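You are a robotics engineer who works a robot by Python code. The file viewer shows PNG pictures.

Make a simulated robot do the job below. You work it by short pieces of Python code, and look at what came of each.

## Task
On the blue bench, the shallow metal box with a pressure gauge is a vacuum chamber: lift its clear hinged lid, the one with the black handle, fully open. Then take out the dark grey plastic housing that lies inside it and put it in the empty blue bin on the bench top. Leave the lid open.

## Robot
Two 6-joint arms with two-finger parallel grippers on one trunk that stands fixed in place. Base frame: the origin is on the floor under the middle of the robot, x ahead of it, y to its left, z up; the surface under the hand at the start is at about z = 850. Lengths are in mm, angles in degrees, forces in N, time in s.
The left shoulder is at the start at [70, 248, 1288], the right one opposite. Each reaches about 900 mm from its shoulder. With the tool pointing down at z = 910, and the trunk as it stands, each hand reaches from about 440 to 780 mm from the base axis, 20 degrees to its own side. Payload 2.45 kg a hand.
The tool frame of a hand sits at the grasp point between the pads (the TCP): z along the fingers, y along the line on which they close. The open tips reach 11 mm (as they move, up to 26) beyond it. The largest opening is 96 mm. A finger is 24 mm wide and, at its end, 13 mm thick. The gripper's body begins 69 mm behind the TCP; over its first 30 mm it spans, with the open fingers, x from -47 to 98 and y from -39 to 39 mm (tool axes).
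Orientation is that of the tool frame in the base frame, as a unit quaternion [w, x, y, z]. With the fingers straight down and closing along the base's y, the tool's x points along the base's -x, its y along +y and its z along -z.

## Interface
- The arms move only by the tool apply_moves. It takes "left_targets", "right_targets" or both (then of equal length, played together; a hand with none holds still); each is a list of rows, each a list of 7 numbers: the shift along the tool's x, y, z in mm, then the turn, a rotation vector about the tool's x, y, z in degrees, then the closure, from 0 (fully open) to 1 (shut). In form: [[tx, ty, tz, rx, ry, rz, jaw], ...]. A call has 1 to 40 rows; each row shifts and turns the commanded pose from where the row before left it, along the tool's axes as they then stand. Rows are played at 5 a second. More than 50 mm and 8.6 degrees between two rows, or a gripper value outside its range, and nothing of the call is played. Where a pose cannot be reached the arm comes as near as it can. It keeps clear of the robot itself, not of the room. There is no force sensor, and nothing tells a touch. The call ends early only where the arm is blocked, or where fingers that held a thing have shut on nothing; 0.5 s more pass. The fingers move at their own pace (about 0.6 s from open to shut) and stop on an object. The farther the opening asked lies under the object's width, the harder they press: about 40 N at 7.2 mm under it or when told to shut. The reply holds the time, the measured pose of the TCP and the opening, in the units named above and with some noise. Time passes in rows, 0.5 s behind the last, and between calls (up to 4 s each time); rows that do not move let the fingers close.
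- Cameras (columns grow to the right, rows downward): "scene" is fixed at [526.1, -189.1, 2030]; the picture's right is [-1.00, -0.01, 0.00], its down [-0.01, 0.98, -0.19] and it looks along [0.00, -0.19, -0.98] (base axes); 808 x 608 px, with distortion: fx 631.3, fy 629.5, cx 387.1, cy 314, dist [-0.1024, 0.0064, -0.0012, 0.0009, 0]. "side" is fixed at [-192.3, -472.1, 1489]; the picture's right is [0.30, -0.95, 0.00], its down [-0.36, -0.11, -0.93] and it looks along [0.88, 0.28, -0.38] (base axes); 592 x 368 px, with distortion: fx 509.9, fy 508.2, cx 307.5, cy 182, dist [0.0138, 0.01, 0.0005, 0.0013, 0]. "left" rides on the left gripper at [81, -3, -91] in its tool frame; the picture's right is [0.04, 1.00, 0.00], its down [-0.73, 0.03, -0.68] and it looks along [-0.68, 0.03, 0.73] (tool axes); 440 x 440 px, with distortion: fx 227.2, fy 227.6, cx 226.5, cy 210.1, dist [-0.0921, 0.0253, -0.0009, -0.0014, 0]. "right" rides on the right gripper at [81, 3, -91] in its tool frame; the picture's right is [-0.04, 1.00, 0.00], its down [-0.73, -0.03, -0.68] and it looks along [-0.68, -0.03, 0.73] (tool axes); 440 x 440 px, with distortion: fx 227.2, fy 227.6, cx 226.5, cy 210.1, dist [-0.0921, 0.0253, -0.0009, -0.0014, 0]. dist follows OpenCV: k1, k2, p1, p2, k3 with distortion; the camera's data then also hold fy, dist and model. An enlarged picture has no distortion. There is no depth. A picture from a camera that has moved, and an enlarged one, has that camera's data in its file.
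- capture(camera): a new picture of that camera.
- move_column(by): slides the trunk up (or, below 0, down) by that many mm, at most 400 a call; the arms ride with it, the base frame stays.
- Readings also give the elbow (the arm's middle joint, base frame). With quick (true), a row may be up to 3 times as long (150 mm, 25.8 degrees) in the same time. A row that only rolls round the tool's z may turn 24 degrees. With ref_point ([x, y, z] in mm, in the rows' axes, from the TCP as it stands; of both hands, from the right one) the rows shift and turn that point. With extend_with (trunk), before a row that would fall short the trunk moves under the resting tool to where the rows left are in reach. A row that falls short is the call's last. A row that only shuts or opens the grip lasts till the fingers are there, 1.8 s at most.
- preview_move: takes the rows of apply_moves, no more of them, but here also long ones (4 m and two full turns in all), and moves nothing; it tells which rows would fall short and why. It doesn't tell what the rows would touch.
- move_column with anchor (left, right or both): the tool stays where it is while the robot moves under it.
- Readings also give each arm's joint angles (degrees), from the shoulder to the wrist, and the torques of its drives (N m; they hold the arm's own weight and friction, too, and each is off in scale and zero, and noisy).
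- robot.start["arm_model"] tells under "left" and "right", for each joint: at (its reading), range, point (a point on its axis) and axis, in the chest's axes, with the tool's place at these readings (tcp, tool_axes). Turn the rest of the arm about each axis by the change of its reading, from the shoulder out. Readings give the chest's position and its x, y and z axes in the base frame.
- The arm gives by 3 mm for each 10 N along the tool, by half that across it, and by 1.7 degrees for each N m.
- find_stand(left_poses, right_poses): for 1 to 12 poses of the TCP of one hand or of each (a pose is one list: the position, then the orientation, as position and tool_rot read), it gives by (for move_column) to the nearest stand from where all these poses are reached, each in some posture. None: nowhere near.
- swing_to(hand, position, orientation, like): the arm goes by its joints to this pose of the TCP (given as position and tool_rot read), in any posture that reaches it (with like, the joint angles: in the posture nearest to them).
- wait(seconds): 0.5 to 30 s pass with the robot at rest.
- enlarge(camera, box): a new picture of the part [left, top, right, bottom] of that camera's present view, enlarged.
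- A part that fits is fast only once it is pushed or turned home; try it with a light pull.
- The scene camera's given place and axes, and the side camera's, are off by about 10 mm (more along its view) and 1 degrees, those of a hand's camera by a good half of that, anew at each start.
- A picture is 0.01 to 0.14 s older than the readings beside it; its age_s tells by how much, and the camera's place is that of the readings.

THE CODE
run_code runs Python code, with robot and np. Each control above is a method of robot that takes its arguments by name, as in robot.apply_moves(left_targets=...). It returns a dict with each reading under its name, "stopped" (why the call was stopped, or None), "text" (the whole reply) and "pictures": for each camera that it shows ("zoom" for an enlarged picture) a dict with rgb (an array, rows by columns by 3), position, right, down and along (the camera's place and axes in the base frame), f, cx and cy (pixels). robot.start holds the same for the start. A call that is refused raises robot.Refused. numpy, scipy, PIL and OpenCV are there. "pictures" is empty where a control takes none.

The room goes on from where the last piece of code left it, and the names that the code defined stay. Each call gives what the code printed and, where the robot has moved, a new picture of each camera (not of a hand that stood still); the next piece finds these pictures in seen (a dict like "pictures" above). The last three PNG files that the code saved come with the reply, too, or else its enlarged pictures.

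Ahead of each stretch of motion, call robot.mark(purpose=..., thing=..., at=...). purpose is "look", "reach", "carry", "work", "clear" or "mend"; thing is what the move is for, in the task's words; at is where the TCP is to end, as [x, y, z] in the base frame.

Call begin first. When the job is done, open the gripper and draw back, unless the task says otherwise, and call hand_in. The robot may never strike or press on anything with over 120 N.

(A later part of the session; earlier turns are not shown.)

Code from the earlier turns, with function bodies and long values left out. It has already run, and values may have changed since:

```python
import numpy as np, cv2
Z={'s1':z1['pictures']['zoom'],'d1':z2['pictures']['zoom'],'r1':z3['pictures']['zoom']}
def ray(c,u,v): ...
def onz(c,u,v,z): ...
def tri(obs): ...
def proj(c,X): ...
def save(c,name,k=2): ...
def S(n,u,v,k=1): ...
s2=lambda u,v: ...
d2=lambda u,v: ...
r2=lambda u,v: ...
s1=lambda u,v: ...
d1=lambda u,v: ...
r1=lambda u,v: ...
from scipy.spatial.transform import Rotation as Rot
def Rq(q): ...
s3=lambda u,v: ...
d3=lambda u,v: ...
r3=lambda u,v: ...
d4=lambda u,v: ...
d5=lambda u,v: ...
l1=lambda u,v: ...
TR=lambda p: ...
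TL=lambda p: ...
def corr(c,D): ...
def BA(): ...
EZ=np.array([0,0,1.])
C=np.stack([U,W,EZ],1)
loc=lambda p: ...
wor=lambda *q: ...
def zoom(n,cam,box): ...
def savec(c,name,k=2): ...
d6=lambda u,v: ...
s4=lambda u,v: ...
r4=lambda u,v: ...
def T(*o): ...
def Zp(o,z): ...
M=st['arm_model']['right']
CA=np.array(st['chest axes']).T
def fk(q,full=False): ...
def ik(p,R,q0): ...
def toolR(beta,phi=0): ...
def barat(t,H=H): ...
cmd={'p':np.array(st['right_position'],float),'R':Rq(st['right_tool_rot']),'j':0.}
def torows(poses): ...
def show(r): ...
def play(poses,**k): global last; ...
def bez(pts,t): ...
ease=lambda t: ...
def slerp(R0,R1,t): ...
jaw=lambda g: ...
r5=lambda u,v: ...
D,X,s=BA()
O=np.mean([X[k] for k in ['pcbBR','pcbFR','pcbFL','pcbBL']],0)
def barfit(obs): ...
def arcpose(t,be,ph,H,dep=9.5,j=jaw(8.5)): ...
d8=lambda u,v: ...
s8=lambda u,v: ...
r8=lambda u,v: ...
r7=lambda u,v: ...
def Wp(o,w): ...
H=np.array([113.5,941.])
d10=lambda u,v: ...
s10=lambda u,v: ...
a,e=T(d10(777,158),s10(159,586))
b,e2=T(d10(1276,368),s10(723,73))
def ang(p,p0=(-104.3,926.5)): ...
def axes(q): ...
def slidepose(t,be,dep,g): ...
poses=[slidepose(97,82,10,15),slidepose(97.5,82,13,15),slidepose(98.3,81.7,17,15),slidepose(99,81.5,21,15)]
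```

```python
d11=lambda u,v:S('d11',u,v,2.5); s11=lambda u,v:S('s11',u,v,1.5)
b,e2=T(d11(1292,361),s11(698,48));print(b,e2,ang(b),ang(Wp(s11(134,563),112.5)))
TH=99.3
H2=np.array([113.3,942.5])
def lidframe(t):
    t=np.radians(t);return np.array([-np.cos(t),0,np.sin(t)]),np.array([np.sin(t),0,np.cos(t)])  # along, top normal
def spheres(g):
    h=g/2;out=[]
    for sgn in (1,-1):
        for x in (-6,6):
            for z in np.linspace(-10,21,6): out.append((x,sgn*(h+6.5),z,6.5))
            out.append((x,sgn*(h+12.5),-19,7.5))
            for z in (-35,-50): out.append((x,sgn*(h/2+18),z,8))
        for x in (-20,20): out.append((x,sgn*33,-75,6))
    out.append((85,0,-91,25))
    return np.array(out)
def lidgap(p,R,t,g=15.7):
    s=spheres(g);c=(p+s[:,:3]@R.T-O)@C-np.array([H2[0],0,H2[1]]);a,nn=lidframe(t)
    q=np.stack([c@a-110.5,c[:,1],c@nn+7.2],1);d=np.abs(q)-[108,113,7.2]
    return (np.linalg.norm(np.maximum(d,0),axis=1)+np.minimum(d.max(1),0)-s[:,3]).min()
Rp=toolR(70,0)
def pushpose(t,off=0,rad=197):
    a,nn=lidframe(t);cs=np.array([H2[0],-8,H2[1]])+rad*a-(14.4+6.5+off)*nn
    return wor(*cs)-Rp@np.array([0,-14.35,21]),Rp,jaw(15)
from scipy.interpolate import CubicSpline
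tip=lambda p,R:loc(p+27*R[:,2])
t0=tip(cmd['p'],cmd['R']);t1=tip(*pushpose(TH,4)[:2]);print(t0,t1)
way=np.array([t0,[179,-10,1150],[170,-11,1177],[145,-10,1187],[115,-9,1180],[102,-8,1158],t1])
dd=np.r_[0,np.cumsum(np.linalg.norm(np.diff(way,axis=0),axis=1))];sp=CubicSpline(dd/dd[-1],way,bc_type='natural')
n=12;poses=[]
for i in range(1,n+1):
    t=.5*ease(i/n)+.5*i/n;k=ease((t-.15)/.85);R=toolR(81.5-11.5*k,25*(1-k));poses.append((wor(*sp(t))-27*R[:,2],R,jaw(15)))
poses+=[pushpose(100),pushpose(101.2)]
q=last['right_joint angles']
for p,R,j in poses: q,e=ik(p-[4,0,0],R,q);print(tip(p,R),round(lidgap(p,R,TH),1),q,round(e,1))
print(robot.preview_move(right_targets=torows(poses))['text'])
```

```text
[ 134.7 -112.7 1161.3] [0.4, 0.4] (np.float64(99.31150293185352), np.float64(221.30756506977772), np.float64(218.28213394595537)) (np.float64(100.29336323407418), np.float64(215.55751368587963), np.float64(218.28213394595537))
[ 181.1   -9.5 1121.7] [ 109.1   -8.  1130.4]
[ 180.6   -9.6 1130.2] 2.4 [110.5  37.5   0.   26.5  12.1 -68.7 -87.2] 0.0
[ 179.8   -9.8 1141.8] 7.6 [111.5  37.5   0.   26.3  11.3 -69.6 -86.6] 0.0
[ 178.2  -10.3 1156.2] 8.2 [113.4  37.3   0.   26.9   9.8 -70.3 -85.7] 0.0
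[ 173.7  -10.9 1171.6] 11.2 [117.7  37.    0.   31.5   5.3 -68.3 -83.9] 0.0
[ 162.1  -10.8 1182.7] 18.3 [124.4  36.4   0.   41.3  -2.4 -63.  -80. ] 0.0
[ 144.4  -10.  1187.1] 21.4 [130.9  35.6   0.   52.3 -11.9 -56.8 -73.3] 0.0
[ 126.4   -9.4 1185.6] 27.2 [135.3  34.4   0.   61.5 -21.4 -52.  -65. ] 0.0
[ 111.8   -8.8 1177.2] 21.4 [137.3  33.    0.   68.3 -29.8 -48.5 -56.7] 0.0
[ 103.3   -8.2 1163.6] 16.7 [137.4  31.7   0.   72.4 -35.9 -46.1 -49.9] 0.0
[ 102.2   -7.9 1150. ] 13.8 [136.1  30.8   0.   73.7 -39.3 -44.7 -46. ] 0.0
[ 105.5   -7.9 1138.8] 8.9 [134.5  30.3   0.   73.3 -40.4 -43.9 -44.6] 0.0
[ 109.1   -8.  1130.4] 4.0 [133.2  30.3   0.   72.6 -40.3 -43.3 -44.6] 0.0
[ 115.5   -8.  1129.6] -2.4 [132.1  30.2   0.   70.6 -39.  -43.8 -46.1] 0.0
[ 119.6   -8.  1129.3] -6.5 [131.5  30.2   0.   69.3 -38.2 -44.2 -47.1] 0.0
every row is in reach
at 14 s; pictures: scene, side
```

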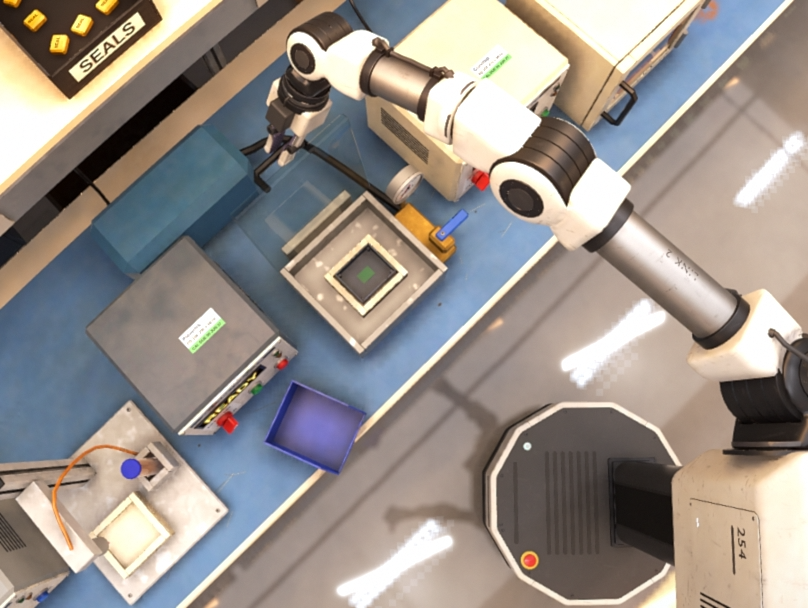

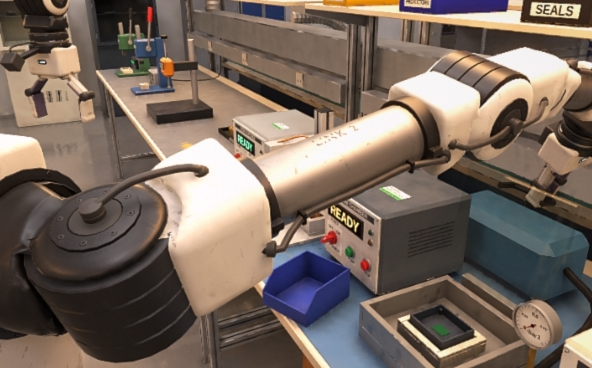

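```python
poses=poses[:12]+[pushpose(100.3),pushpose(102)]
robot.mark(purpose='work',thing='clear hinged lid of the vacuum chamber',at=poses[-1][0].tolist())
r=play(poses)
def lidpics():
    zoom('d12','side',[420,130,592,330]);zoom('s12','scene',[210,80,390,260])
    savec(Z['d12'],'b.png',2.5);savec(Z['s12'],'c.png',1.5)
    for t in range(98,118,2):
        a,nn=lidframe(t);pp=[wor(*(np.array([H2[0],w,H2[1]])+219.2*a-14.2*nn)) for w in (-113,112.5)]
        print(t,((proj(corr(Z['s12'],D),np.array(pp))+.5)*1.5-.5).ravel(),((proj(corr(Z['d12'],D),np.array(pp))+.5)*2.5-.5).ravel())
lidpics()
```

```text
stopped None | tcp [ 665.1 -559.8 1157.5] loc [ 112.5   -7.4 1157.5] err(tool) [-0.6 -0.5 -3.2] [-0.1 -0.1  0. ] gap 15.4
[131.6, 30.3, 0.0, 68.7, -37.7, -44.5, -47.9] [19.38, -5.84, -1.83, -5.8, -0.51, 0.96, -0.03] [4.7, -1.3, 1288.7]
98 [861.6 216.  304.1 726.1] [1283.9  363.1  787.   155.2]
100 [844.1 200.6 287.3 709.1] [1299.1  360.7  801.1  154. ]
102 [826.8 185.7 270.8 692.7] [1313.8  359.   814.8  153.4]
104 [809.8 171.4 254.7 676.7] [1328.2  358.2  828.4  153.5]
106 [793.1 157.7 239.1 661.2] [1342.2  358.   841.6  154.2]
108 [776.7 144.7 223.9 646.2] [1355.8  358.7  854.6  155.5]
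110 [760.6 132.3 209.2 631.8] [1368.9  360.   867.2  157.4]
112 [744.9 120.6 195.  618. ] [1381.7  362.1  879.6  159.9]
114 [729.6 109.6 181.4 604.8] [1393.9  364.9  891.6  163. ]
116 [714.7  99.3 168.4 592.2] [1405.8  368.4  903.3  166.7]
at 17 s; pictures: scene, right, side, b.png, c.png
```

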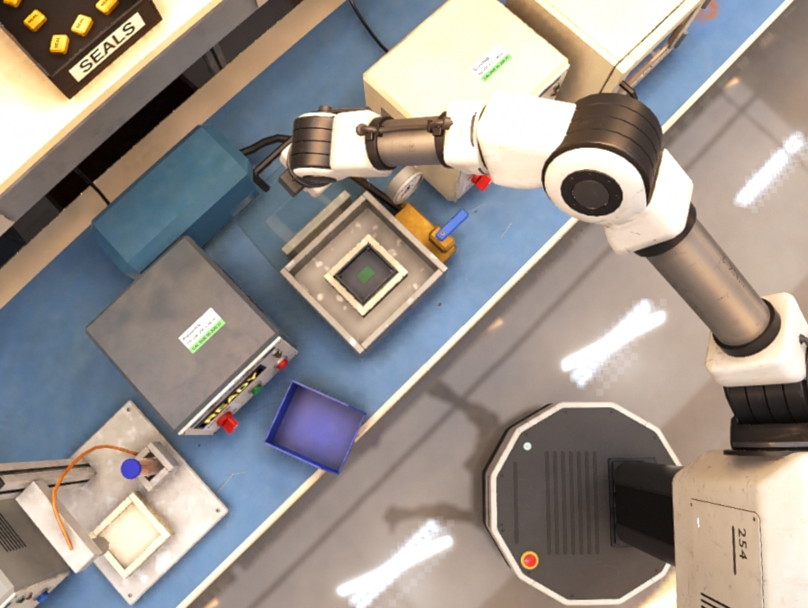

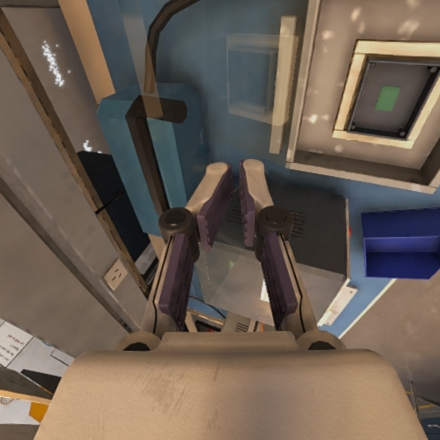

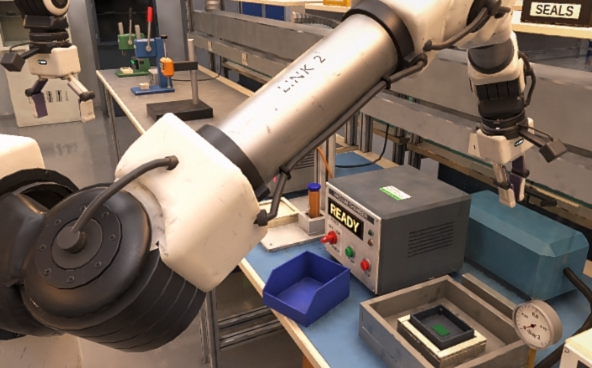

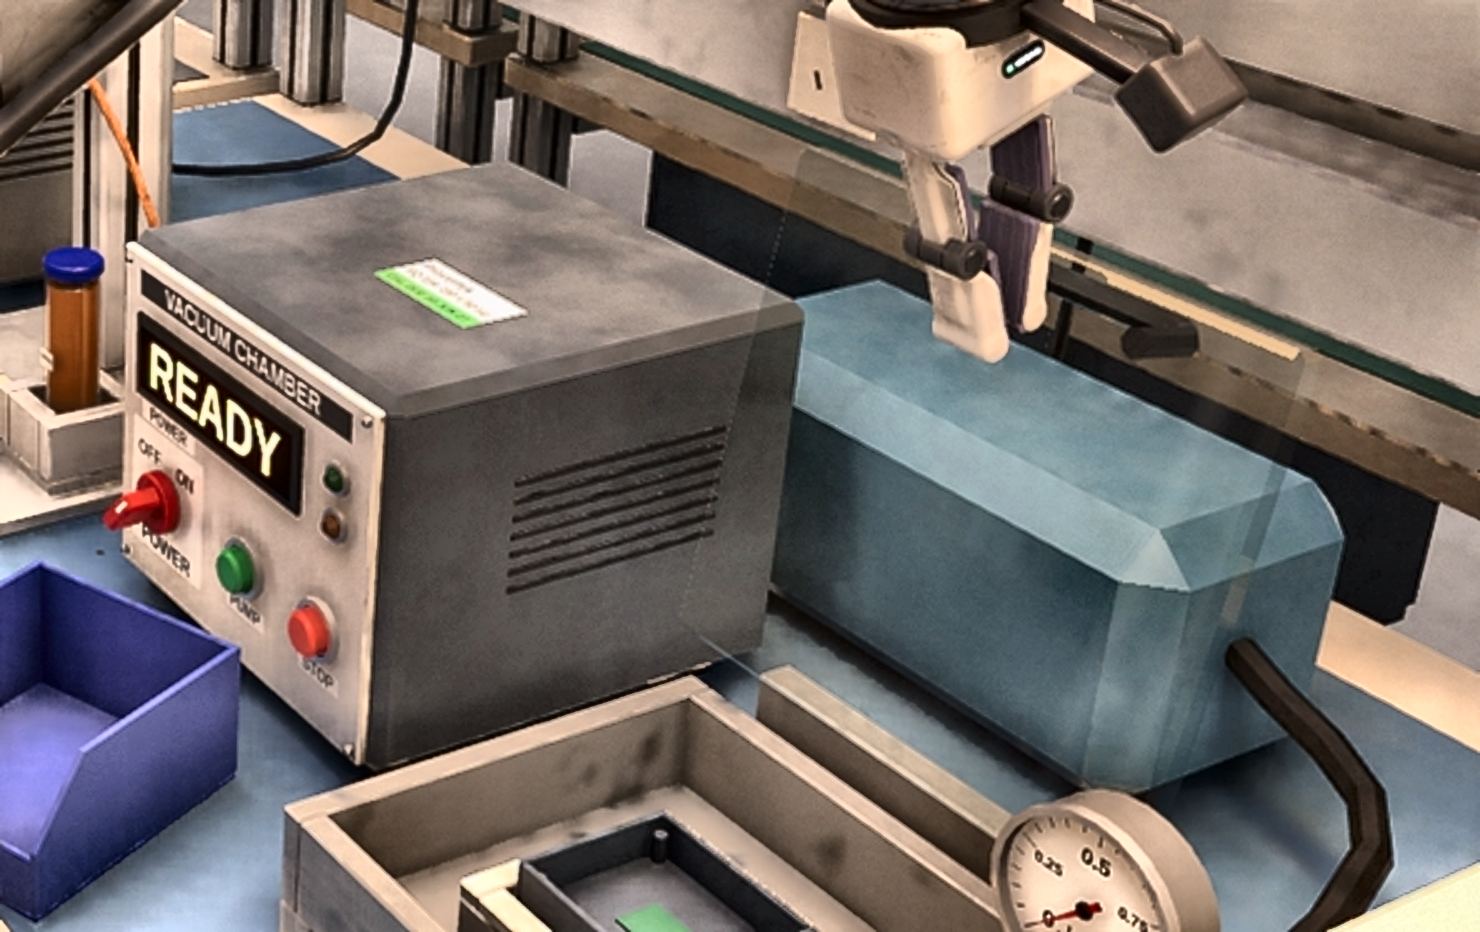

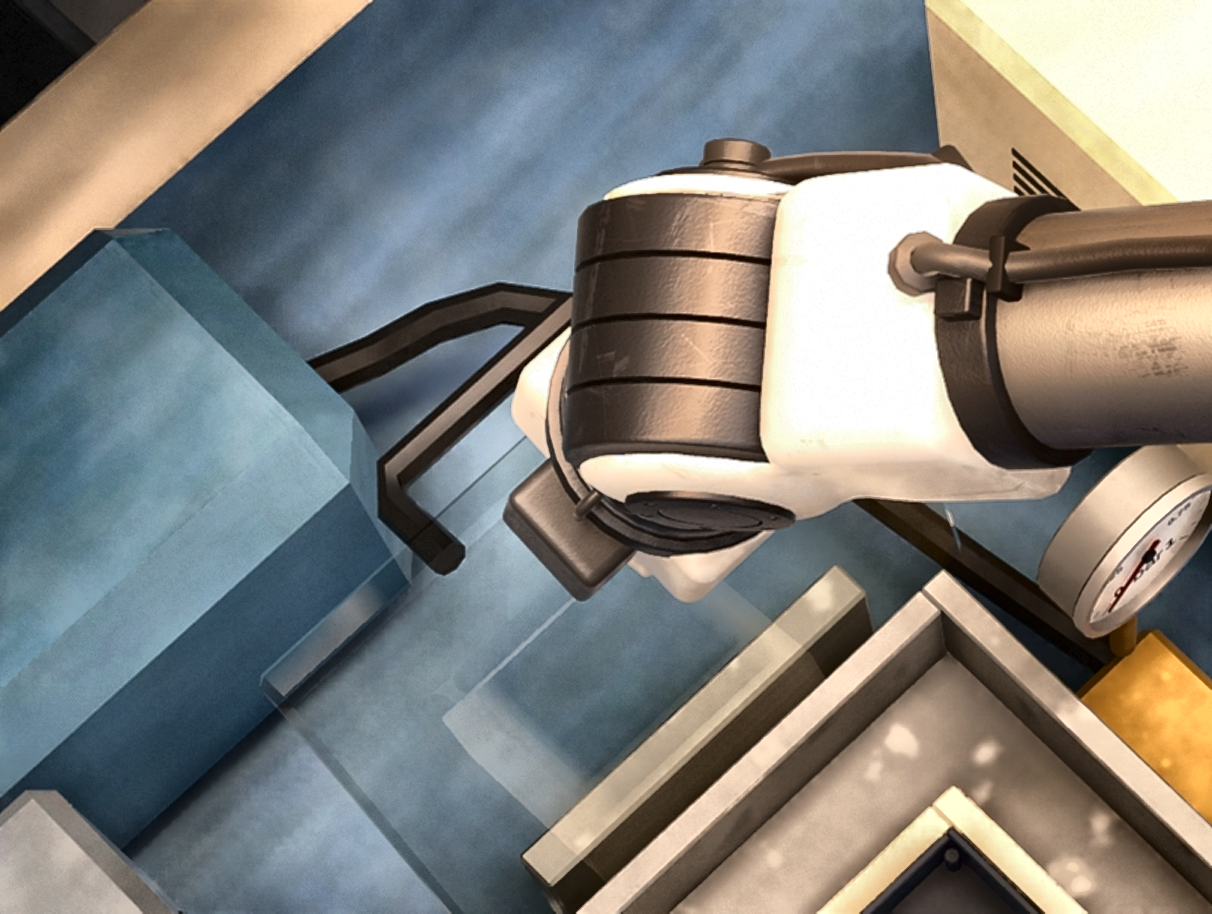

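```python
poses=[pushpose(103.2),pushpose(104.4),pushpose(105.5)]
robot.mark(purpose='work',thing='clear hinged lid of the vacuum chamber',at=poses[-1][0].tolist())
r=play(poses);lidpics()
```

```text
stopped None | tcp [ 668.1 -564.2 1155.1] loc [ 117.7   -8.4 1155.1] err(tool) [ 0.4  6.1 -4.7] [-0.1 -0.1 -0.1] gap 15.4
[129.7, 30.2, 0.0, 65.5, -35.4, -45.5, -50.2] [21.16, -6.32, -1.66, -9.85, -1.15, 2.83, -0.08] [2.3, 0.9, 1288.9]
98 [861.6 216.  304.1 726.1] [1283.9  363.1  787.   155.2]
100 [844.1 200.6 287.3 709.1] [1299.1  360.7  801.1  154. ]
102 [826.8 185.7 270.8 692.7] [1313.8  359.   814.8  153.4]
104 [809.8 171.4 254.7 676.7] [1328.2  358.2  828.4  153.5]
106 [793.1 157.7 239.1 661.2] [1342.2  358.   841.6  154.2]
108 [776.7 144.7 223.9 646.2] [1355.8  358.7  854.6  155.5]
110 [760.6 132.3 209.2 631.8] [1368.9  360.   867.2  157.4]
112 [744.9 120.6 195.  618. ] [1381.7  362.1  879.6  159.9]
114 [729.6 109.6 181.4 604.8] [1393.9  364.9  891.6  163. ]
116 [714.7  99.3 168.4 592.2] [1405.8  368.4  903.3  166.7]
at 18 s; pictures: scene, right, side, b.png, c.png
```

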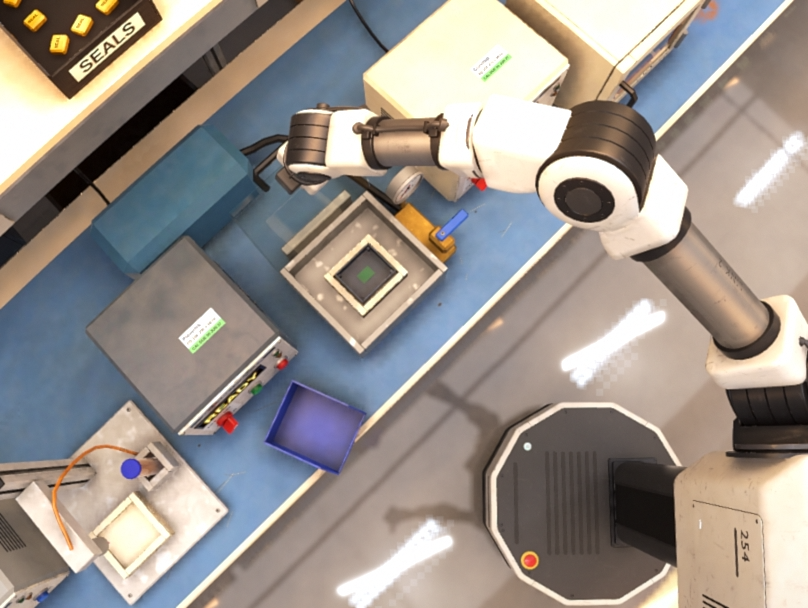

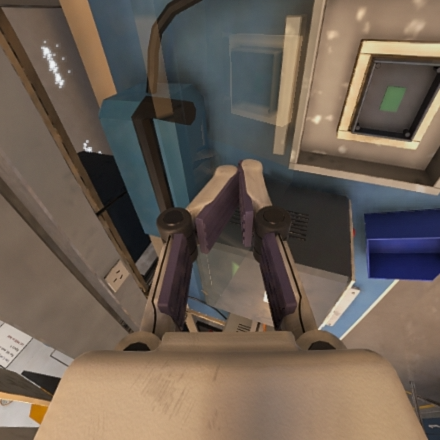

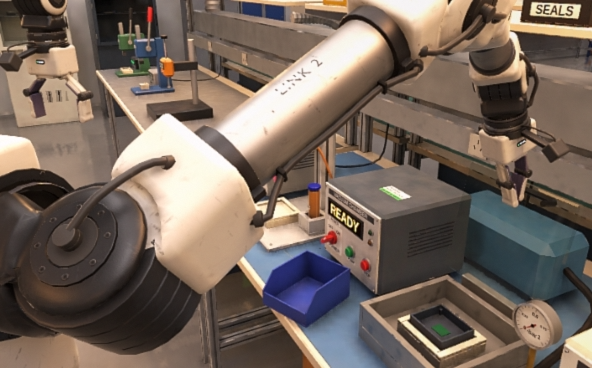

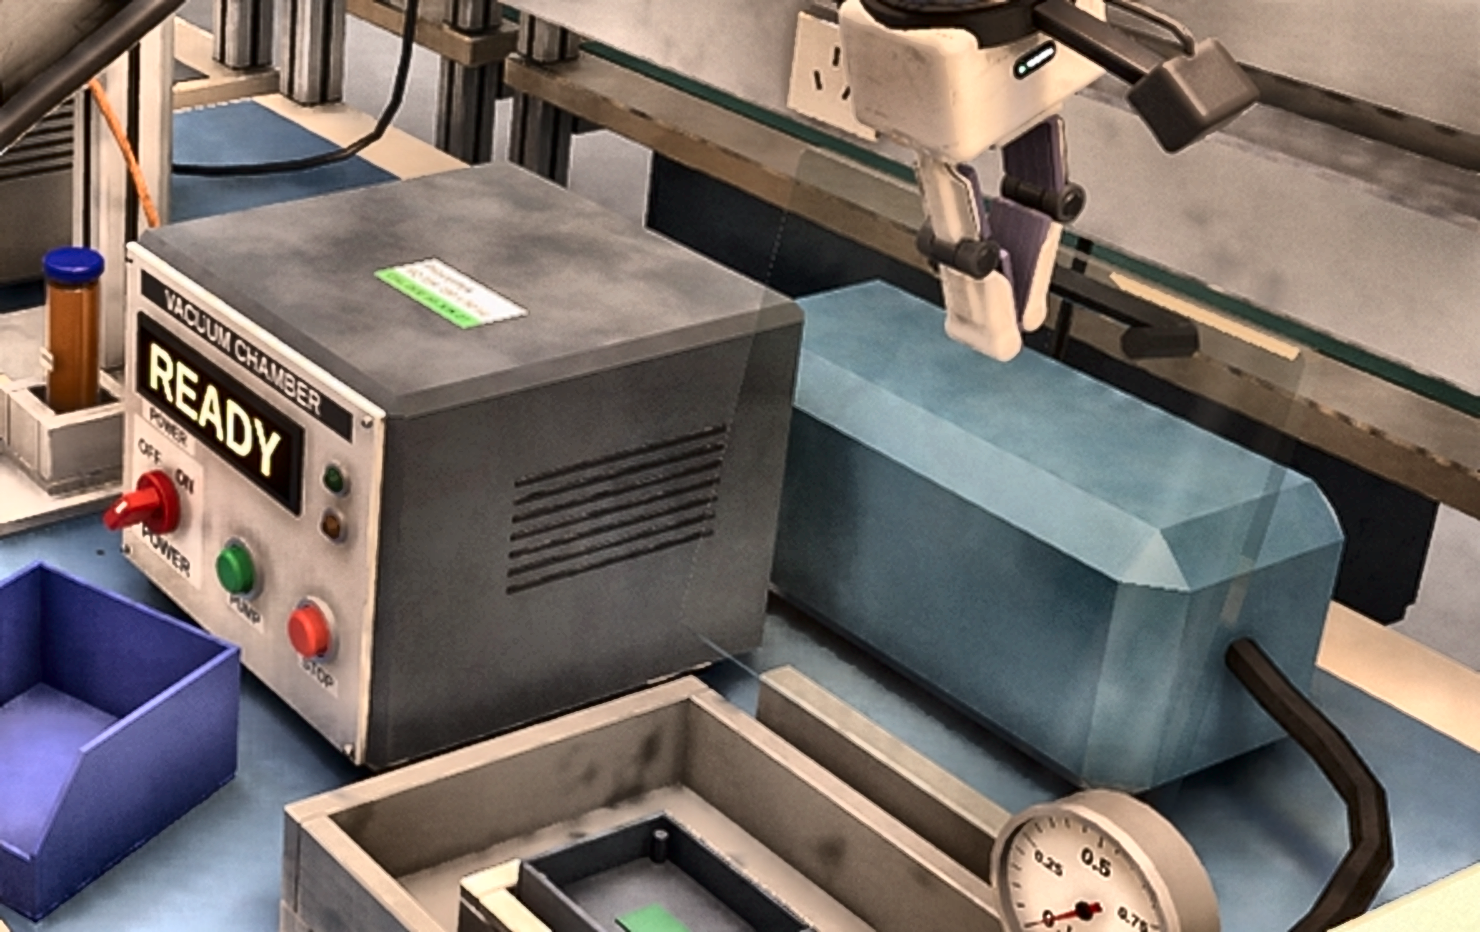

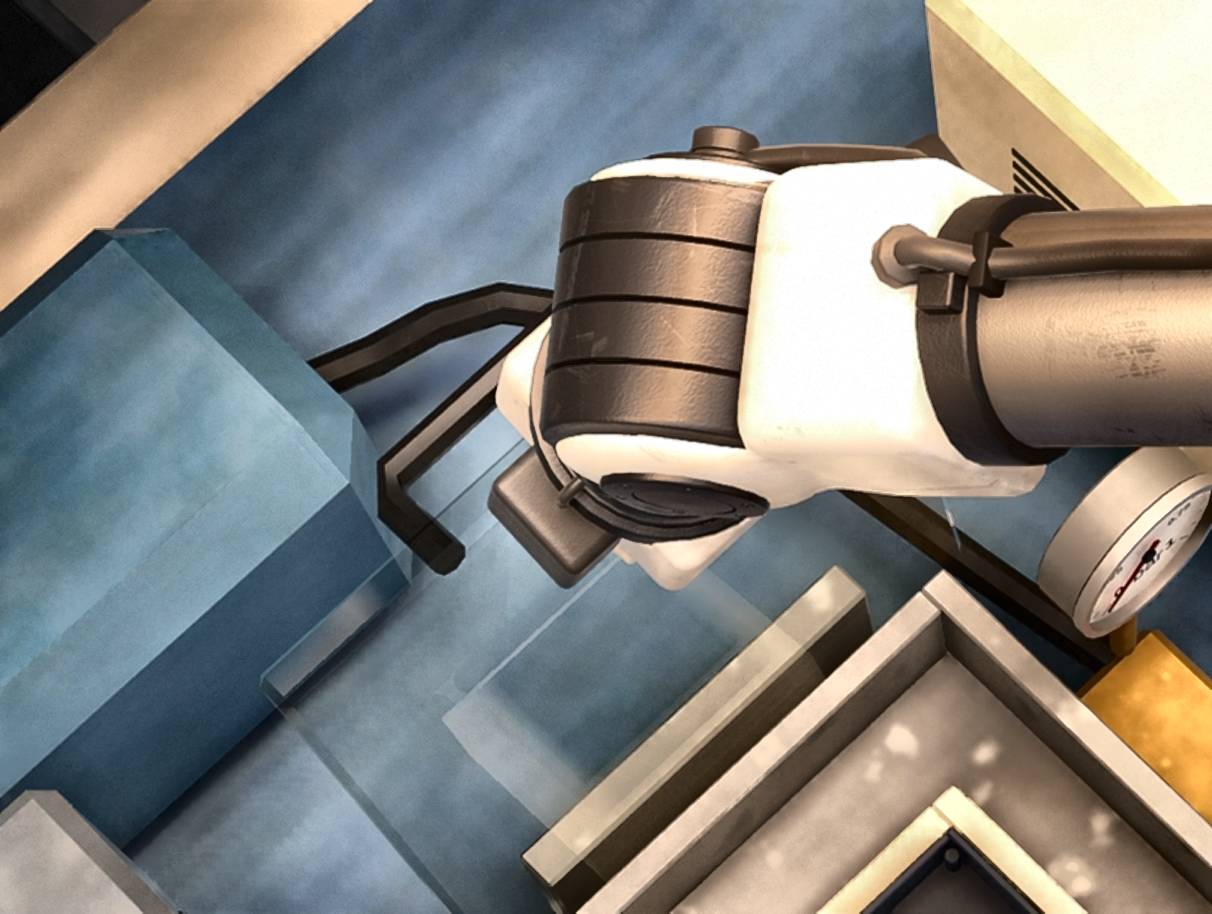

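```python
Rv=toolR(90,0);pgr=wor(0,0,928.6);pre=wor(0,0,962)
n=14;poses=[]
for i in range(1,n+1):
    t=ease(i/n);g=15+(94-15)*ease((t-.15)/.7)
    poses.append((bez([cmd['p'],wor(20,-4,1135),wor(0,0,1060),pre],t),slerp(cmd['R'],Rv,t),jaw(g)))
gaps=[round(lidgap(p,R,100,96*(1-j)),1) for p,R,j in poses];print(gaps)
pv=robot.preview_move(right_targets=torows(poses))['text'];print(pv)
assert min(gaps[2:])>5 and 'every row' in pv
robot.mark(purpose='reach',thing='dark grey plastic housing',at=pgr.tolist())
r=play(poses)
zoom('r13','right',[100,50,360,310]);zoom('d13','side',[380,240,510,360])
save(Z['r13'],'a.png',2.5);save(Z['d13'],'b.png',2)
c=corr(Z['r13'],D)
for k in ['hBL','hBR','hFR','hFL','pcbBL','pcbFR','nestFR','nestBR']: print(k,(proj(c,X[k])[0]+.5)*2.5-.5)
```

```text
[np.float64(-13.1), np.float64(-2.6), np.float64(13.6), np.float64(30.9), np.float64(44.4), np.float64(52.2), np.float64(54.2), np.float64(52.0), np.float64(48.0), np.float64(44.4), np.float64(42.2), np.float64(40.1), np.float64(38.6), np.float64(37.8)]
every row is in reach
stopped None | tcp [ 589.4 -474.4  962.3] loc [ -1.4  -0.5 962.3] err(tool) [ 0.5  1.4 -0.3] [0.1 0.1 0.2] gap 92.6
[115.8, 28.5, 0.0, 78.2, -20.7, -36.4, -54.0] [21.92, -3.48, -1.75, -3.8, -0.16, 0.28, -0.01] [5.9, -1.2, 1288.1]
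hBL [358.7 691.2]
hBR [249.6 227.5]
hFR [808.7 208. ]
hFL [736.1 680.7]
pcbBL [485.6 514. ]
pcbFR [594.2 365.4]
nestFR [922.7  37.3]
nestBR [136.6  74.1]
at 21 s; pictures: scene, right, side, a.png, b.png
```

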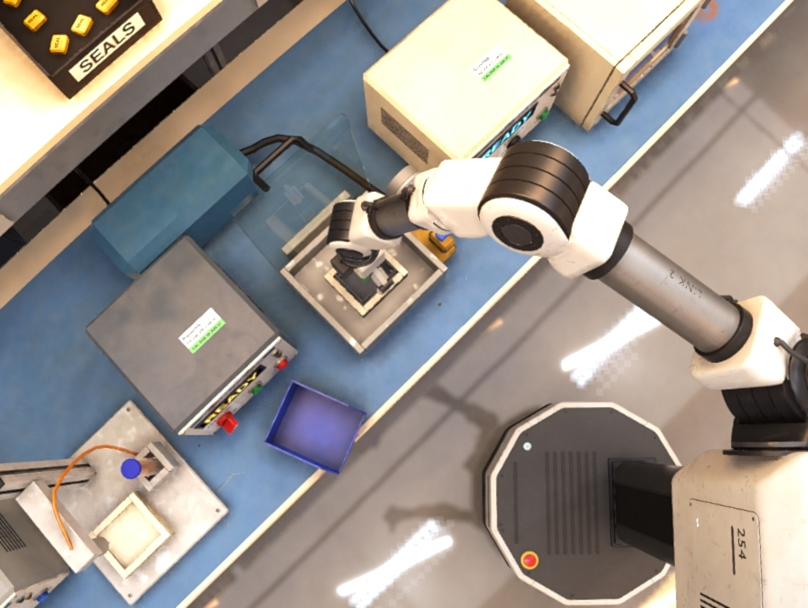

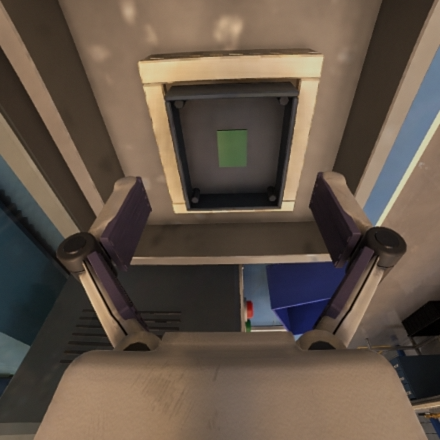

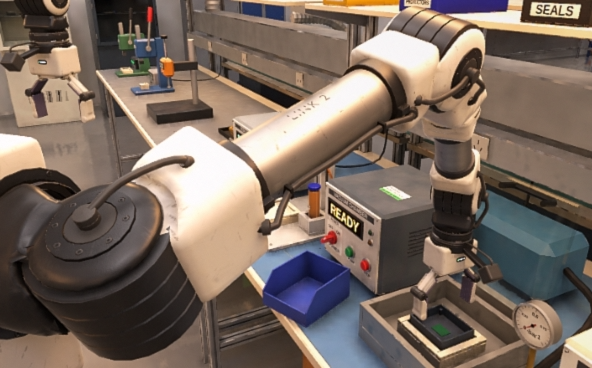

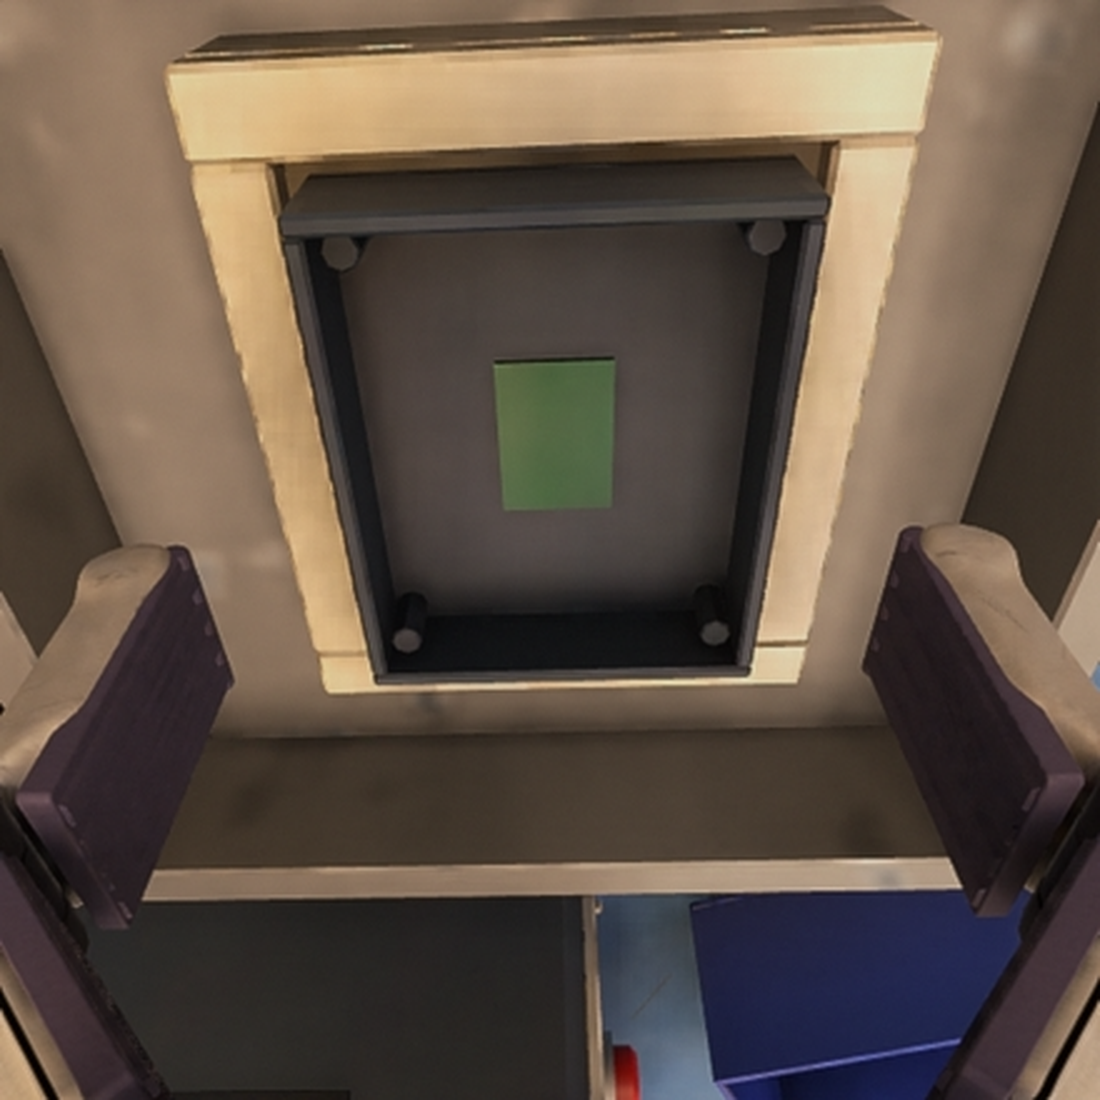

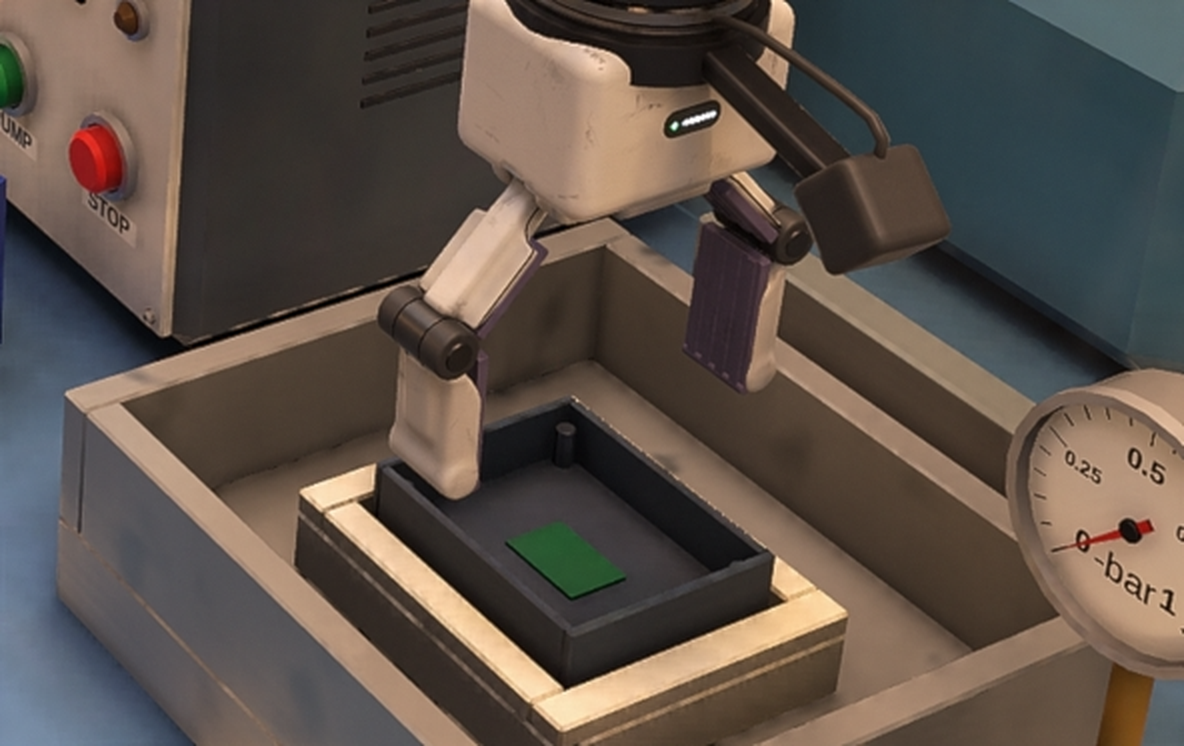

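```python
r13=lambda u,v:S('r13',u,v,2.5); d13=lambda u,v:S('d13',u,v,2)
for k,uv,z in [('hBL',(375,685),920.6),('hBR',(279,222),920.6),('hFR',(829,200),920.6),('hFL',(751,676),920.6),('pcbBL',(503,510),903.4),('pcbFR',(615,359),903.4),('pcbBR',(495,364),903.4),('pcbFL',(611,507),903.4),('nestFR',(940,36),906.3),('nestBR',(166,70),906.3)]:
    print(k,Zp(r13(*uv),z),loc(X[k]))
print('tips by side cam',Wp(d13(745,392),-11.5),Wp(d13(684,349),10.5),Wp(d13(479,489),-11.5))
pm=np.array(last['right_position']);Rm=Rq(last['right_tool_rot'])
for nme,o,xx in [('tipL',r13(187,549),11),('tipR',r13(901,531),11),('tipL2',r13(233,683),-11),('tipR2',r13(865,666),-11)]:
    p,d=ray(c,o[1],o[2]);p=Rm.T@(p-pm);d=Rm.T@d;print(nme,p+d*(xx-p[0])/d[0])
```

```text
hBL [ 32.7  40.9 920.6] [ 36.1  42.3 920.8]
hBR [ 32.3 -42.2 920.6] [ 36.4 -41.7 920.5]
hFR [-38.9 -42.4 920.6] [-36.5 -41.6 920.6]
hFL [-39.6  40.6 920.6] [-36.9  41.8 920.5]
pcbBL [  6.8  13.2 903.4] [ 10.1  13.9 903.4]
pcbFR [-13.2 -15.  903.4] [ -9.8 -14.  903.5]
pcbBR [  6.5 -14.8 903.4] [ 10.  -13.8 903.3]
pcbFL [-13.2  13.1 903.4] [-10.3  14.  903.3]
nestFR [-53.5 -57.3 906.3] [-51.3 -57.3 906.4]
nestBR [ 47.  -57.2 906.3] [ 51.1 -56.9 906.2]
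tips by side cam [ 49.3 -11.5 951.9] [ 46.6  10.5 953.8] [-46.4 -11.5 951.1]
tipL [ 11.  -46.4  12. ]
tipR [11.  45.6 12.3]
tipL2 [-11.  -45.6   9.9]
tipR2 [-11.   45.5  10.9]
at 21 s; pictures: none, as the robot has not moved
```

```python
pgr=wor(-1.8,-0.4,927.3);p0=cmd['p'];n=4
poses=[(p0+(pgr-p0)*ease(i/n),Rv,cmd['j']) for i in range(1,n+1)]+[(pgr,Rv,jaw(67.5))]
robot.mark(purpose='reach',thing='dark grey plastic housing',at=pgr.tolist())
r=play(poses)
zoom('r14','right',[100,50,360,310]);zoom('d14','side',[380,240,510,360])
save(Z['r14'],'a.png',2.5);save(Z['d14'],'b.png',2)
```

```text
stopped None | tcp [ 589.  -472.8  928.9] loc [ -2.8   0.3 928.9] err(tool) [-0.7  1.  -1.6] [0.1 0.1 0.2] gap 73.5
[111.3, 27.8, 0.0, 76.3, -17.8, -33.8, -56.1] [20.79, -3.36, -1.68, -3.97, -0.03, 0.27, -0.08] [5.8, -1.1, 1288.1]
at 23 s; pictures: scene, right, side, a.png, b.png
```

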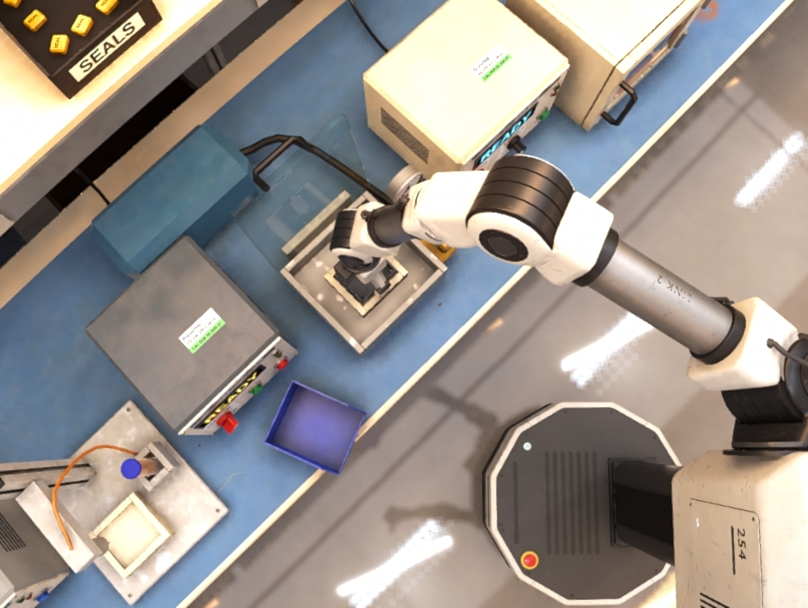

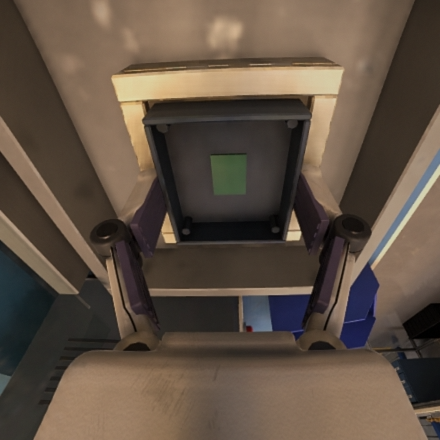

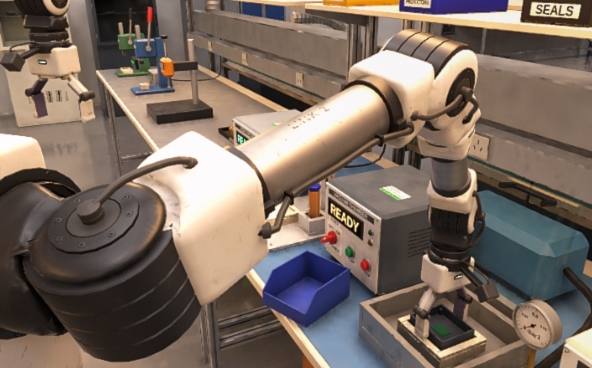

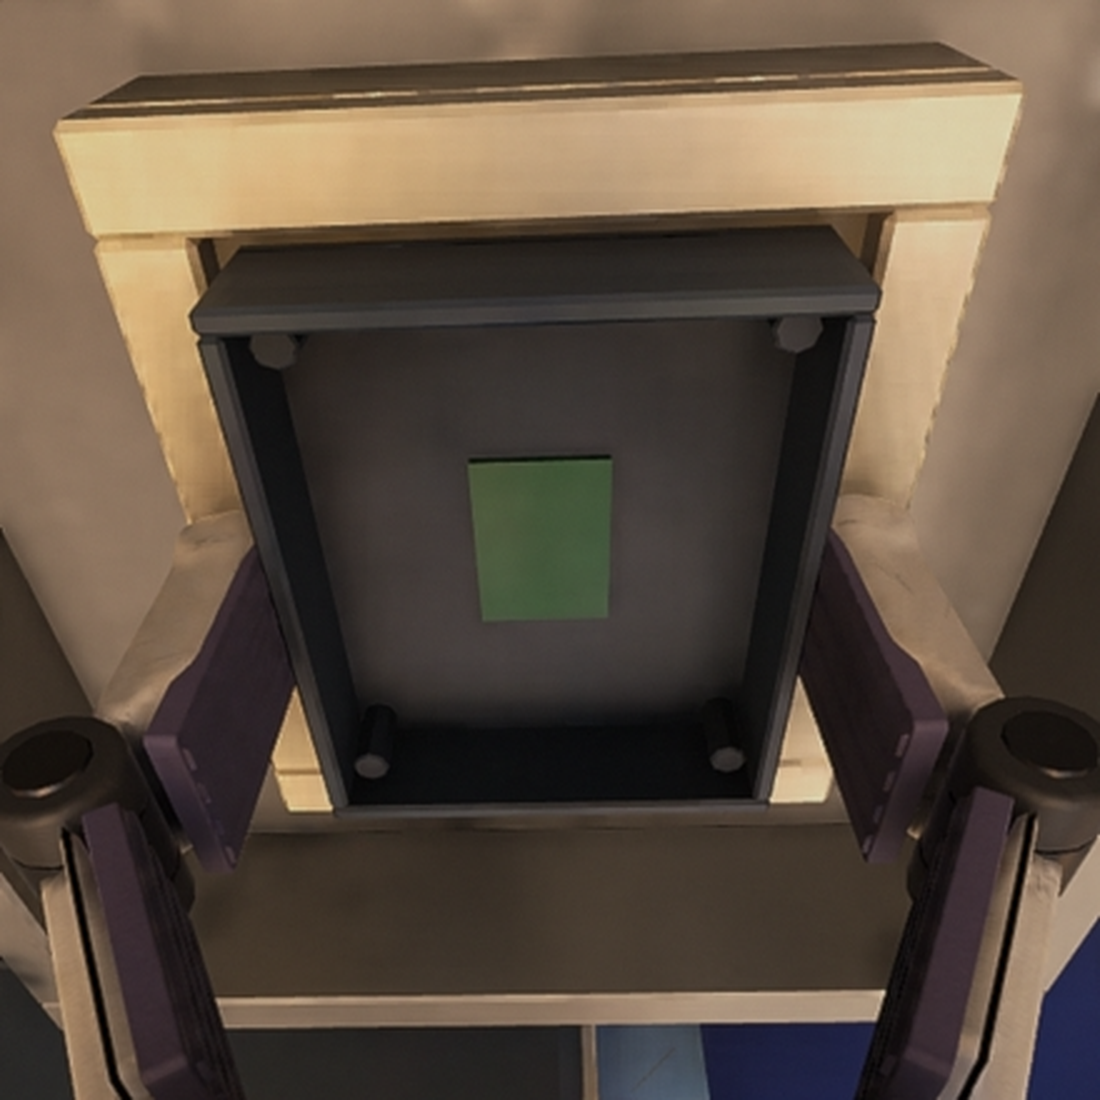

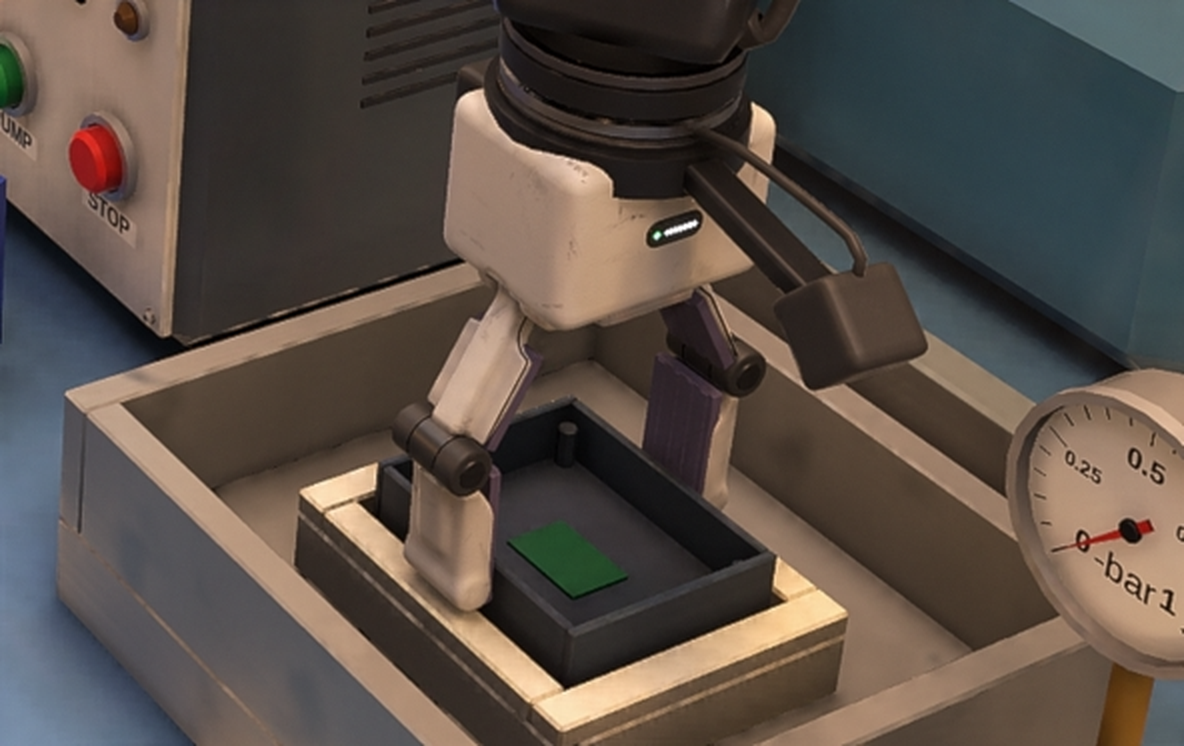

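```python
Rb=Rot.from_rotvec([0,0,np.radians(21.8)]).as_matrix()@Rv
binc=np.array([-135,256.5])
a=loc(cmd['p'])
way=np.array([a,a+[0,0,20],a+[-1,1,42],[-22,22,993],[-80,105,1003],[-124,205,1000],[-134,246,989],[*binc,968]])
dd=np.r_[0,np.cumsum(np.linalg.norm(np.diff(way,axis=0),axis=1))];sp=CubicSpline(dd/dd[-1],way,bc_type='natural')
n=20;poses=[]
for i in range(1,n+1):
    t=ease(i/n);poses.append((wor(*sp(t)),slerp(Rv,Rb,ease((t-.15)/.75)),cmd['j']))
for p,R,j in poses: print(loc(p),end=' ')
pv=robot.preview_move(right_targets=torows(poses+[(wor(*binc,882),Rb,cmd['j'])]))['text'];print(pv)
assert 'every row' in pv
robot.mark(purpose='carry',thing='dark grey plastic housing',at=wor(*binc,882).tolist())
r=play(poses)
zoom('r15','right',[80,30,380,330]);zoom('d15','side',[245,200,400,335]);zoom('s15','scene',[245,360,405,490])
save(Z['r15'],'a.png',2.5);save(Z['d15'],'b.png',2);save(Z['s15'],'c.png',1)
c=corr(Z['r15'],D)
for k in ['binBR','binBL','binKR','binKL','binFR','binFL','binFRb','binBRb']: print(k,(proj(c,X[k])[0]+.5)*2.5-.5)
```

```text
[ -1.8  -0.4 929.9] [ -1.9  -0.3 937.2] [ -1.8  -0.4 949.1] [ -2.   -0.2 964.8] [ -7.8   6.  980.2] [-20.6  20.4 992.1] [-35.6  38.6 999.8] [ -50.5   58.9 1003.6] [ -65.1   80.6 1004.1] [ -78.9  103.  1003.1] [ -91.5  125.7 1002.1] [-102.8  148.5 1001.5] [-112.6  171.5 1001. ] [-120.8  194.5 1000.3] [-127.4  217.   999.4] [-131.9  235.5  995.8] [-134.2  247.1  987.8] [-134.8  252.8  977.9] [-135.   255.6  970.6] [-135.   256.5  968. ] every row is in reach
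stopped None | tcp [ 676.  -196.6  968.8] loc [-136.6  257.2  968.8] err(tool) [-1.2  1.2 -0.8] [-0.2  0.  -0.1] gap 73.5
[109.2, -5.5, 0.0, 65.3, 2.8, -43.6, -63.6] [25.64, 2.15, -1.56, -4.87, -0.05, 0.27, -0.08] [6.0, 0.0, 1288.5]
binBR [ 43.7 120.3]
binBL [266.4 693.6]
binKR [798.6  89.1]
binKL [701.7 686.3]
binFR [926.5  56.3]
binFL [794.8 593. ]
binFRb [862.8  39.4]
binBRb [196.9  69.9]
at 28 s; pictures: scene, right, side, a.png, b.png, c.png
```

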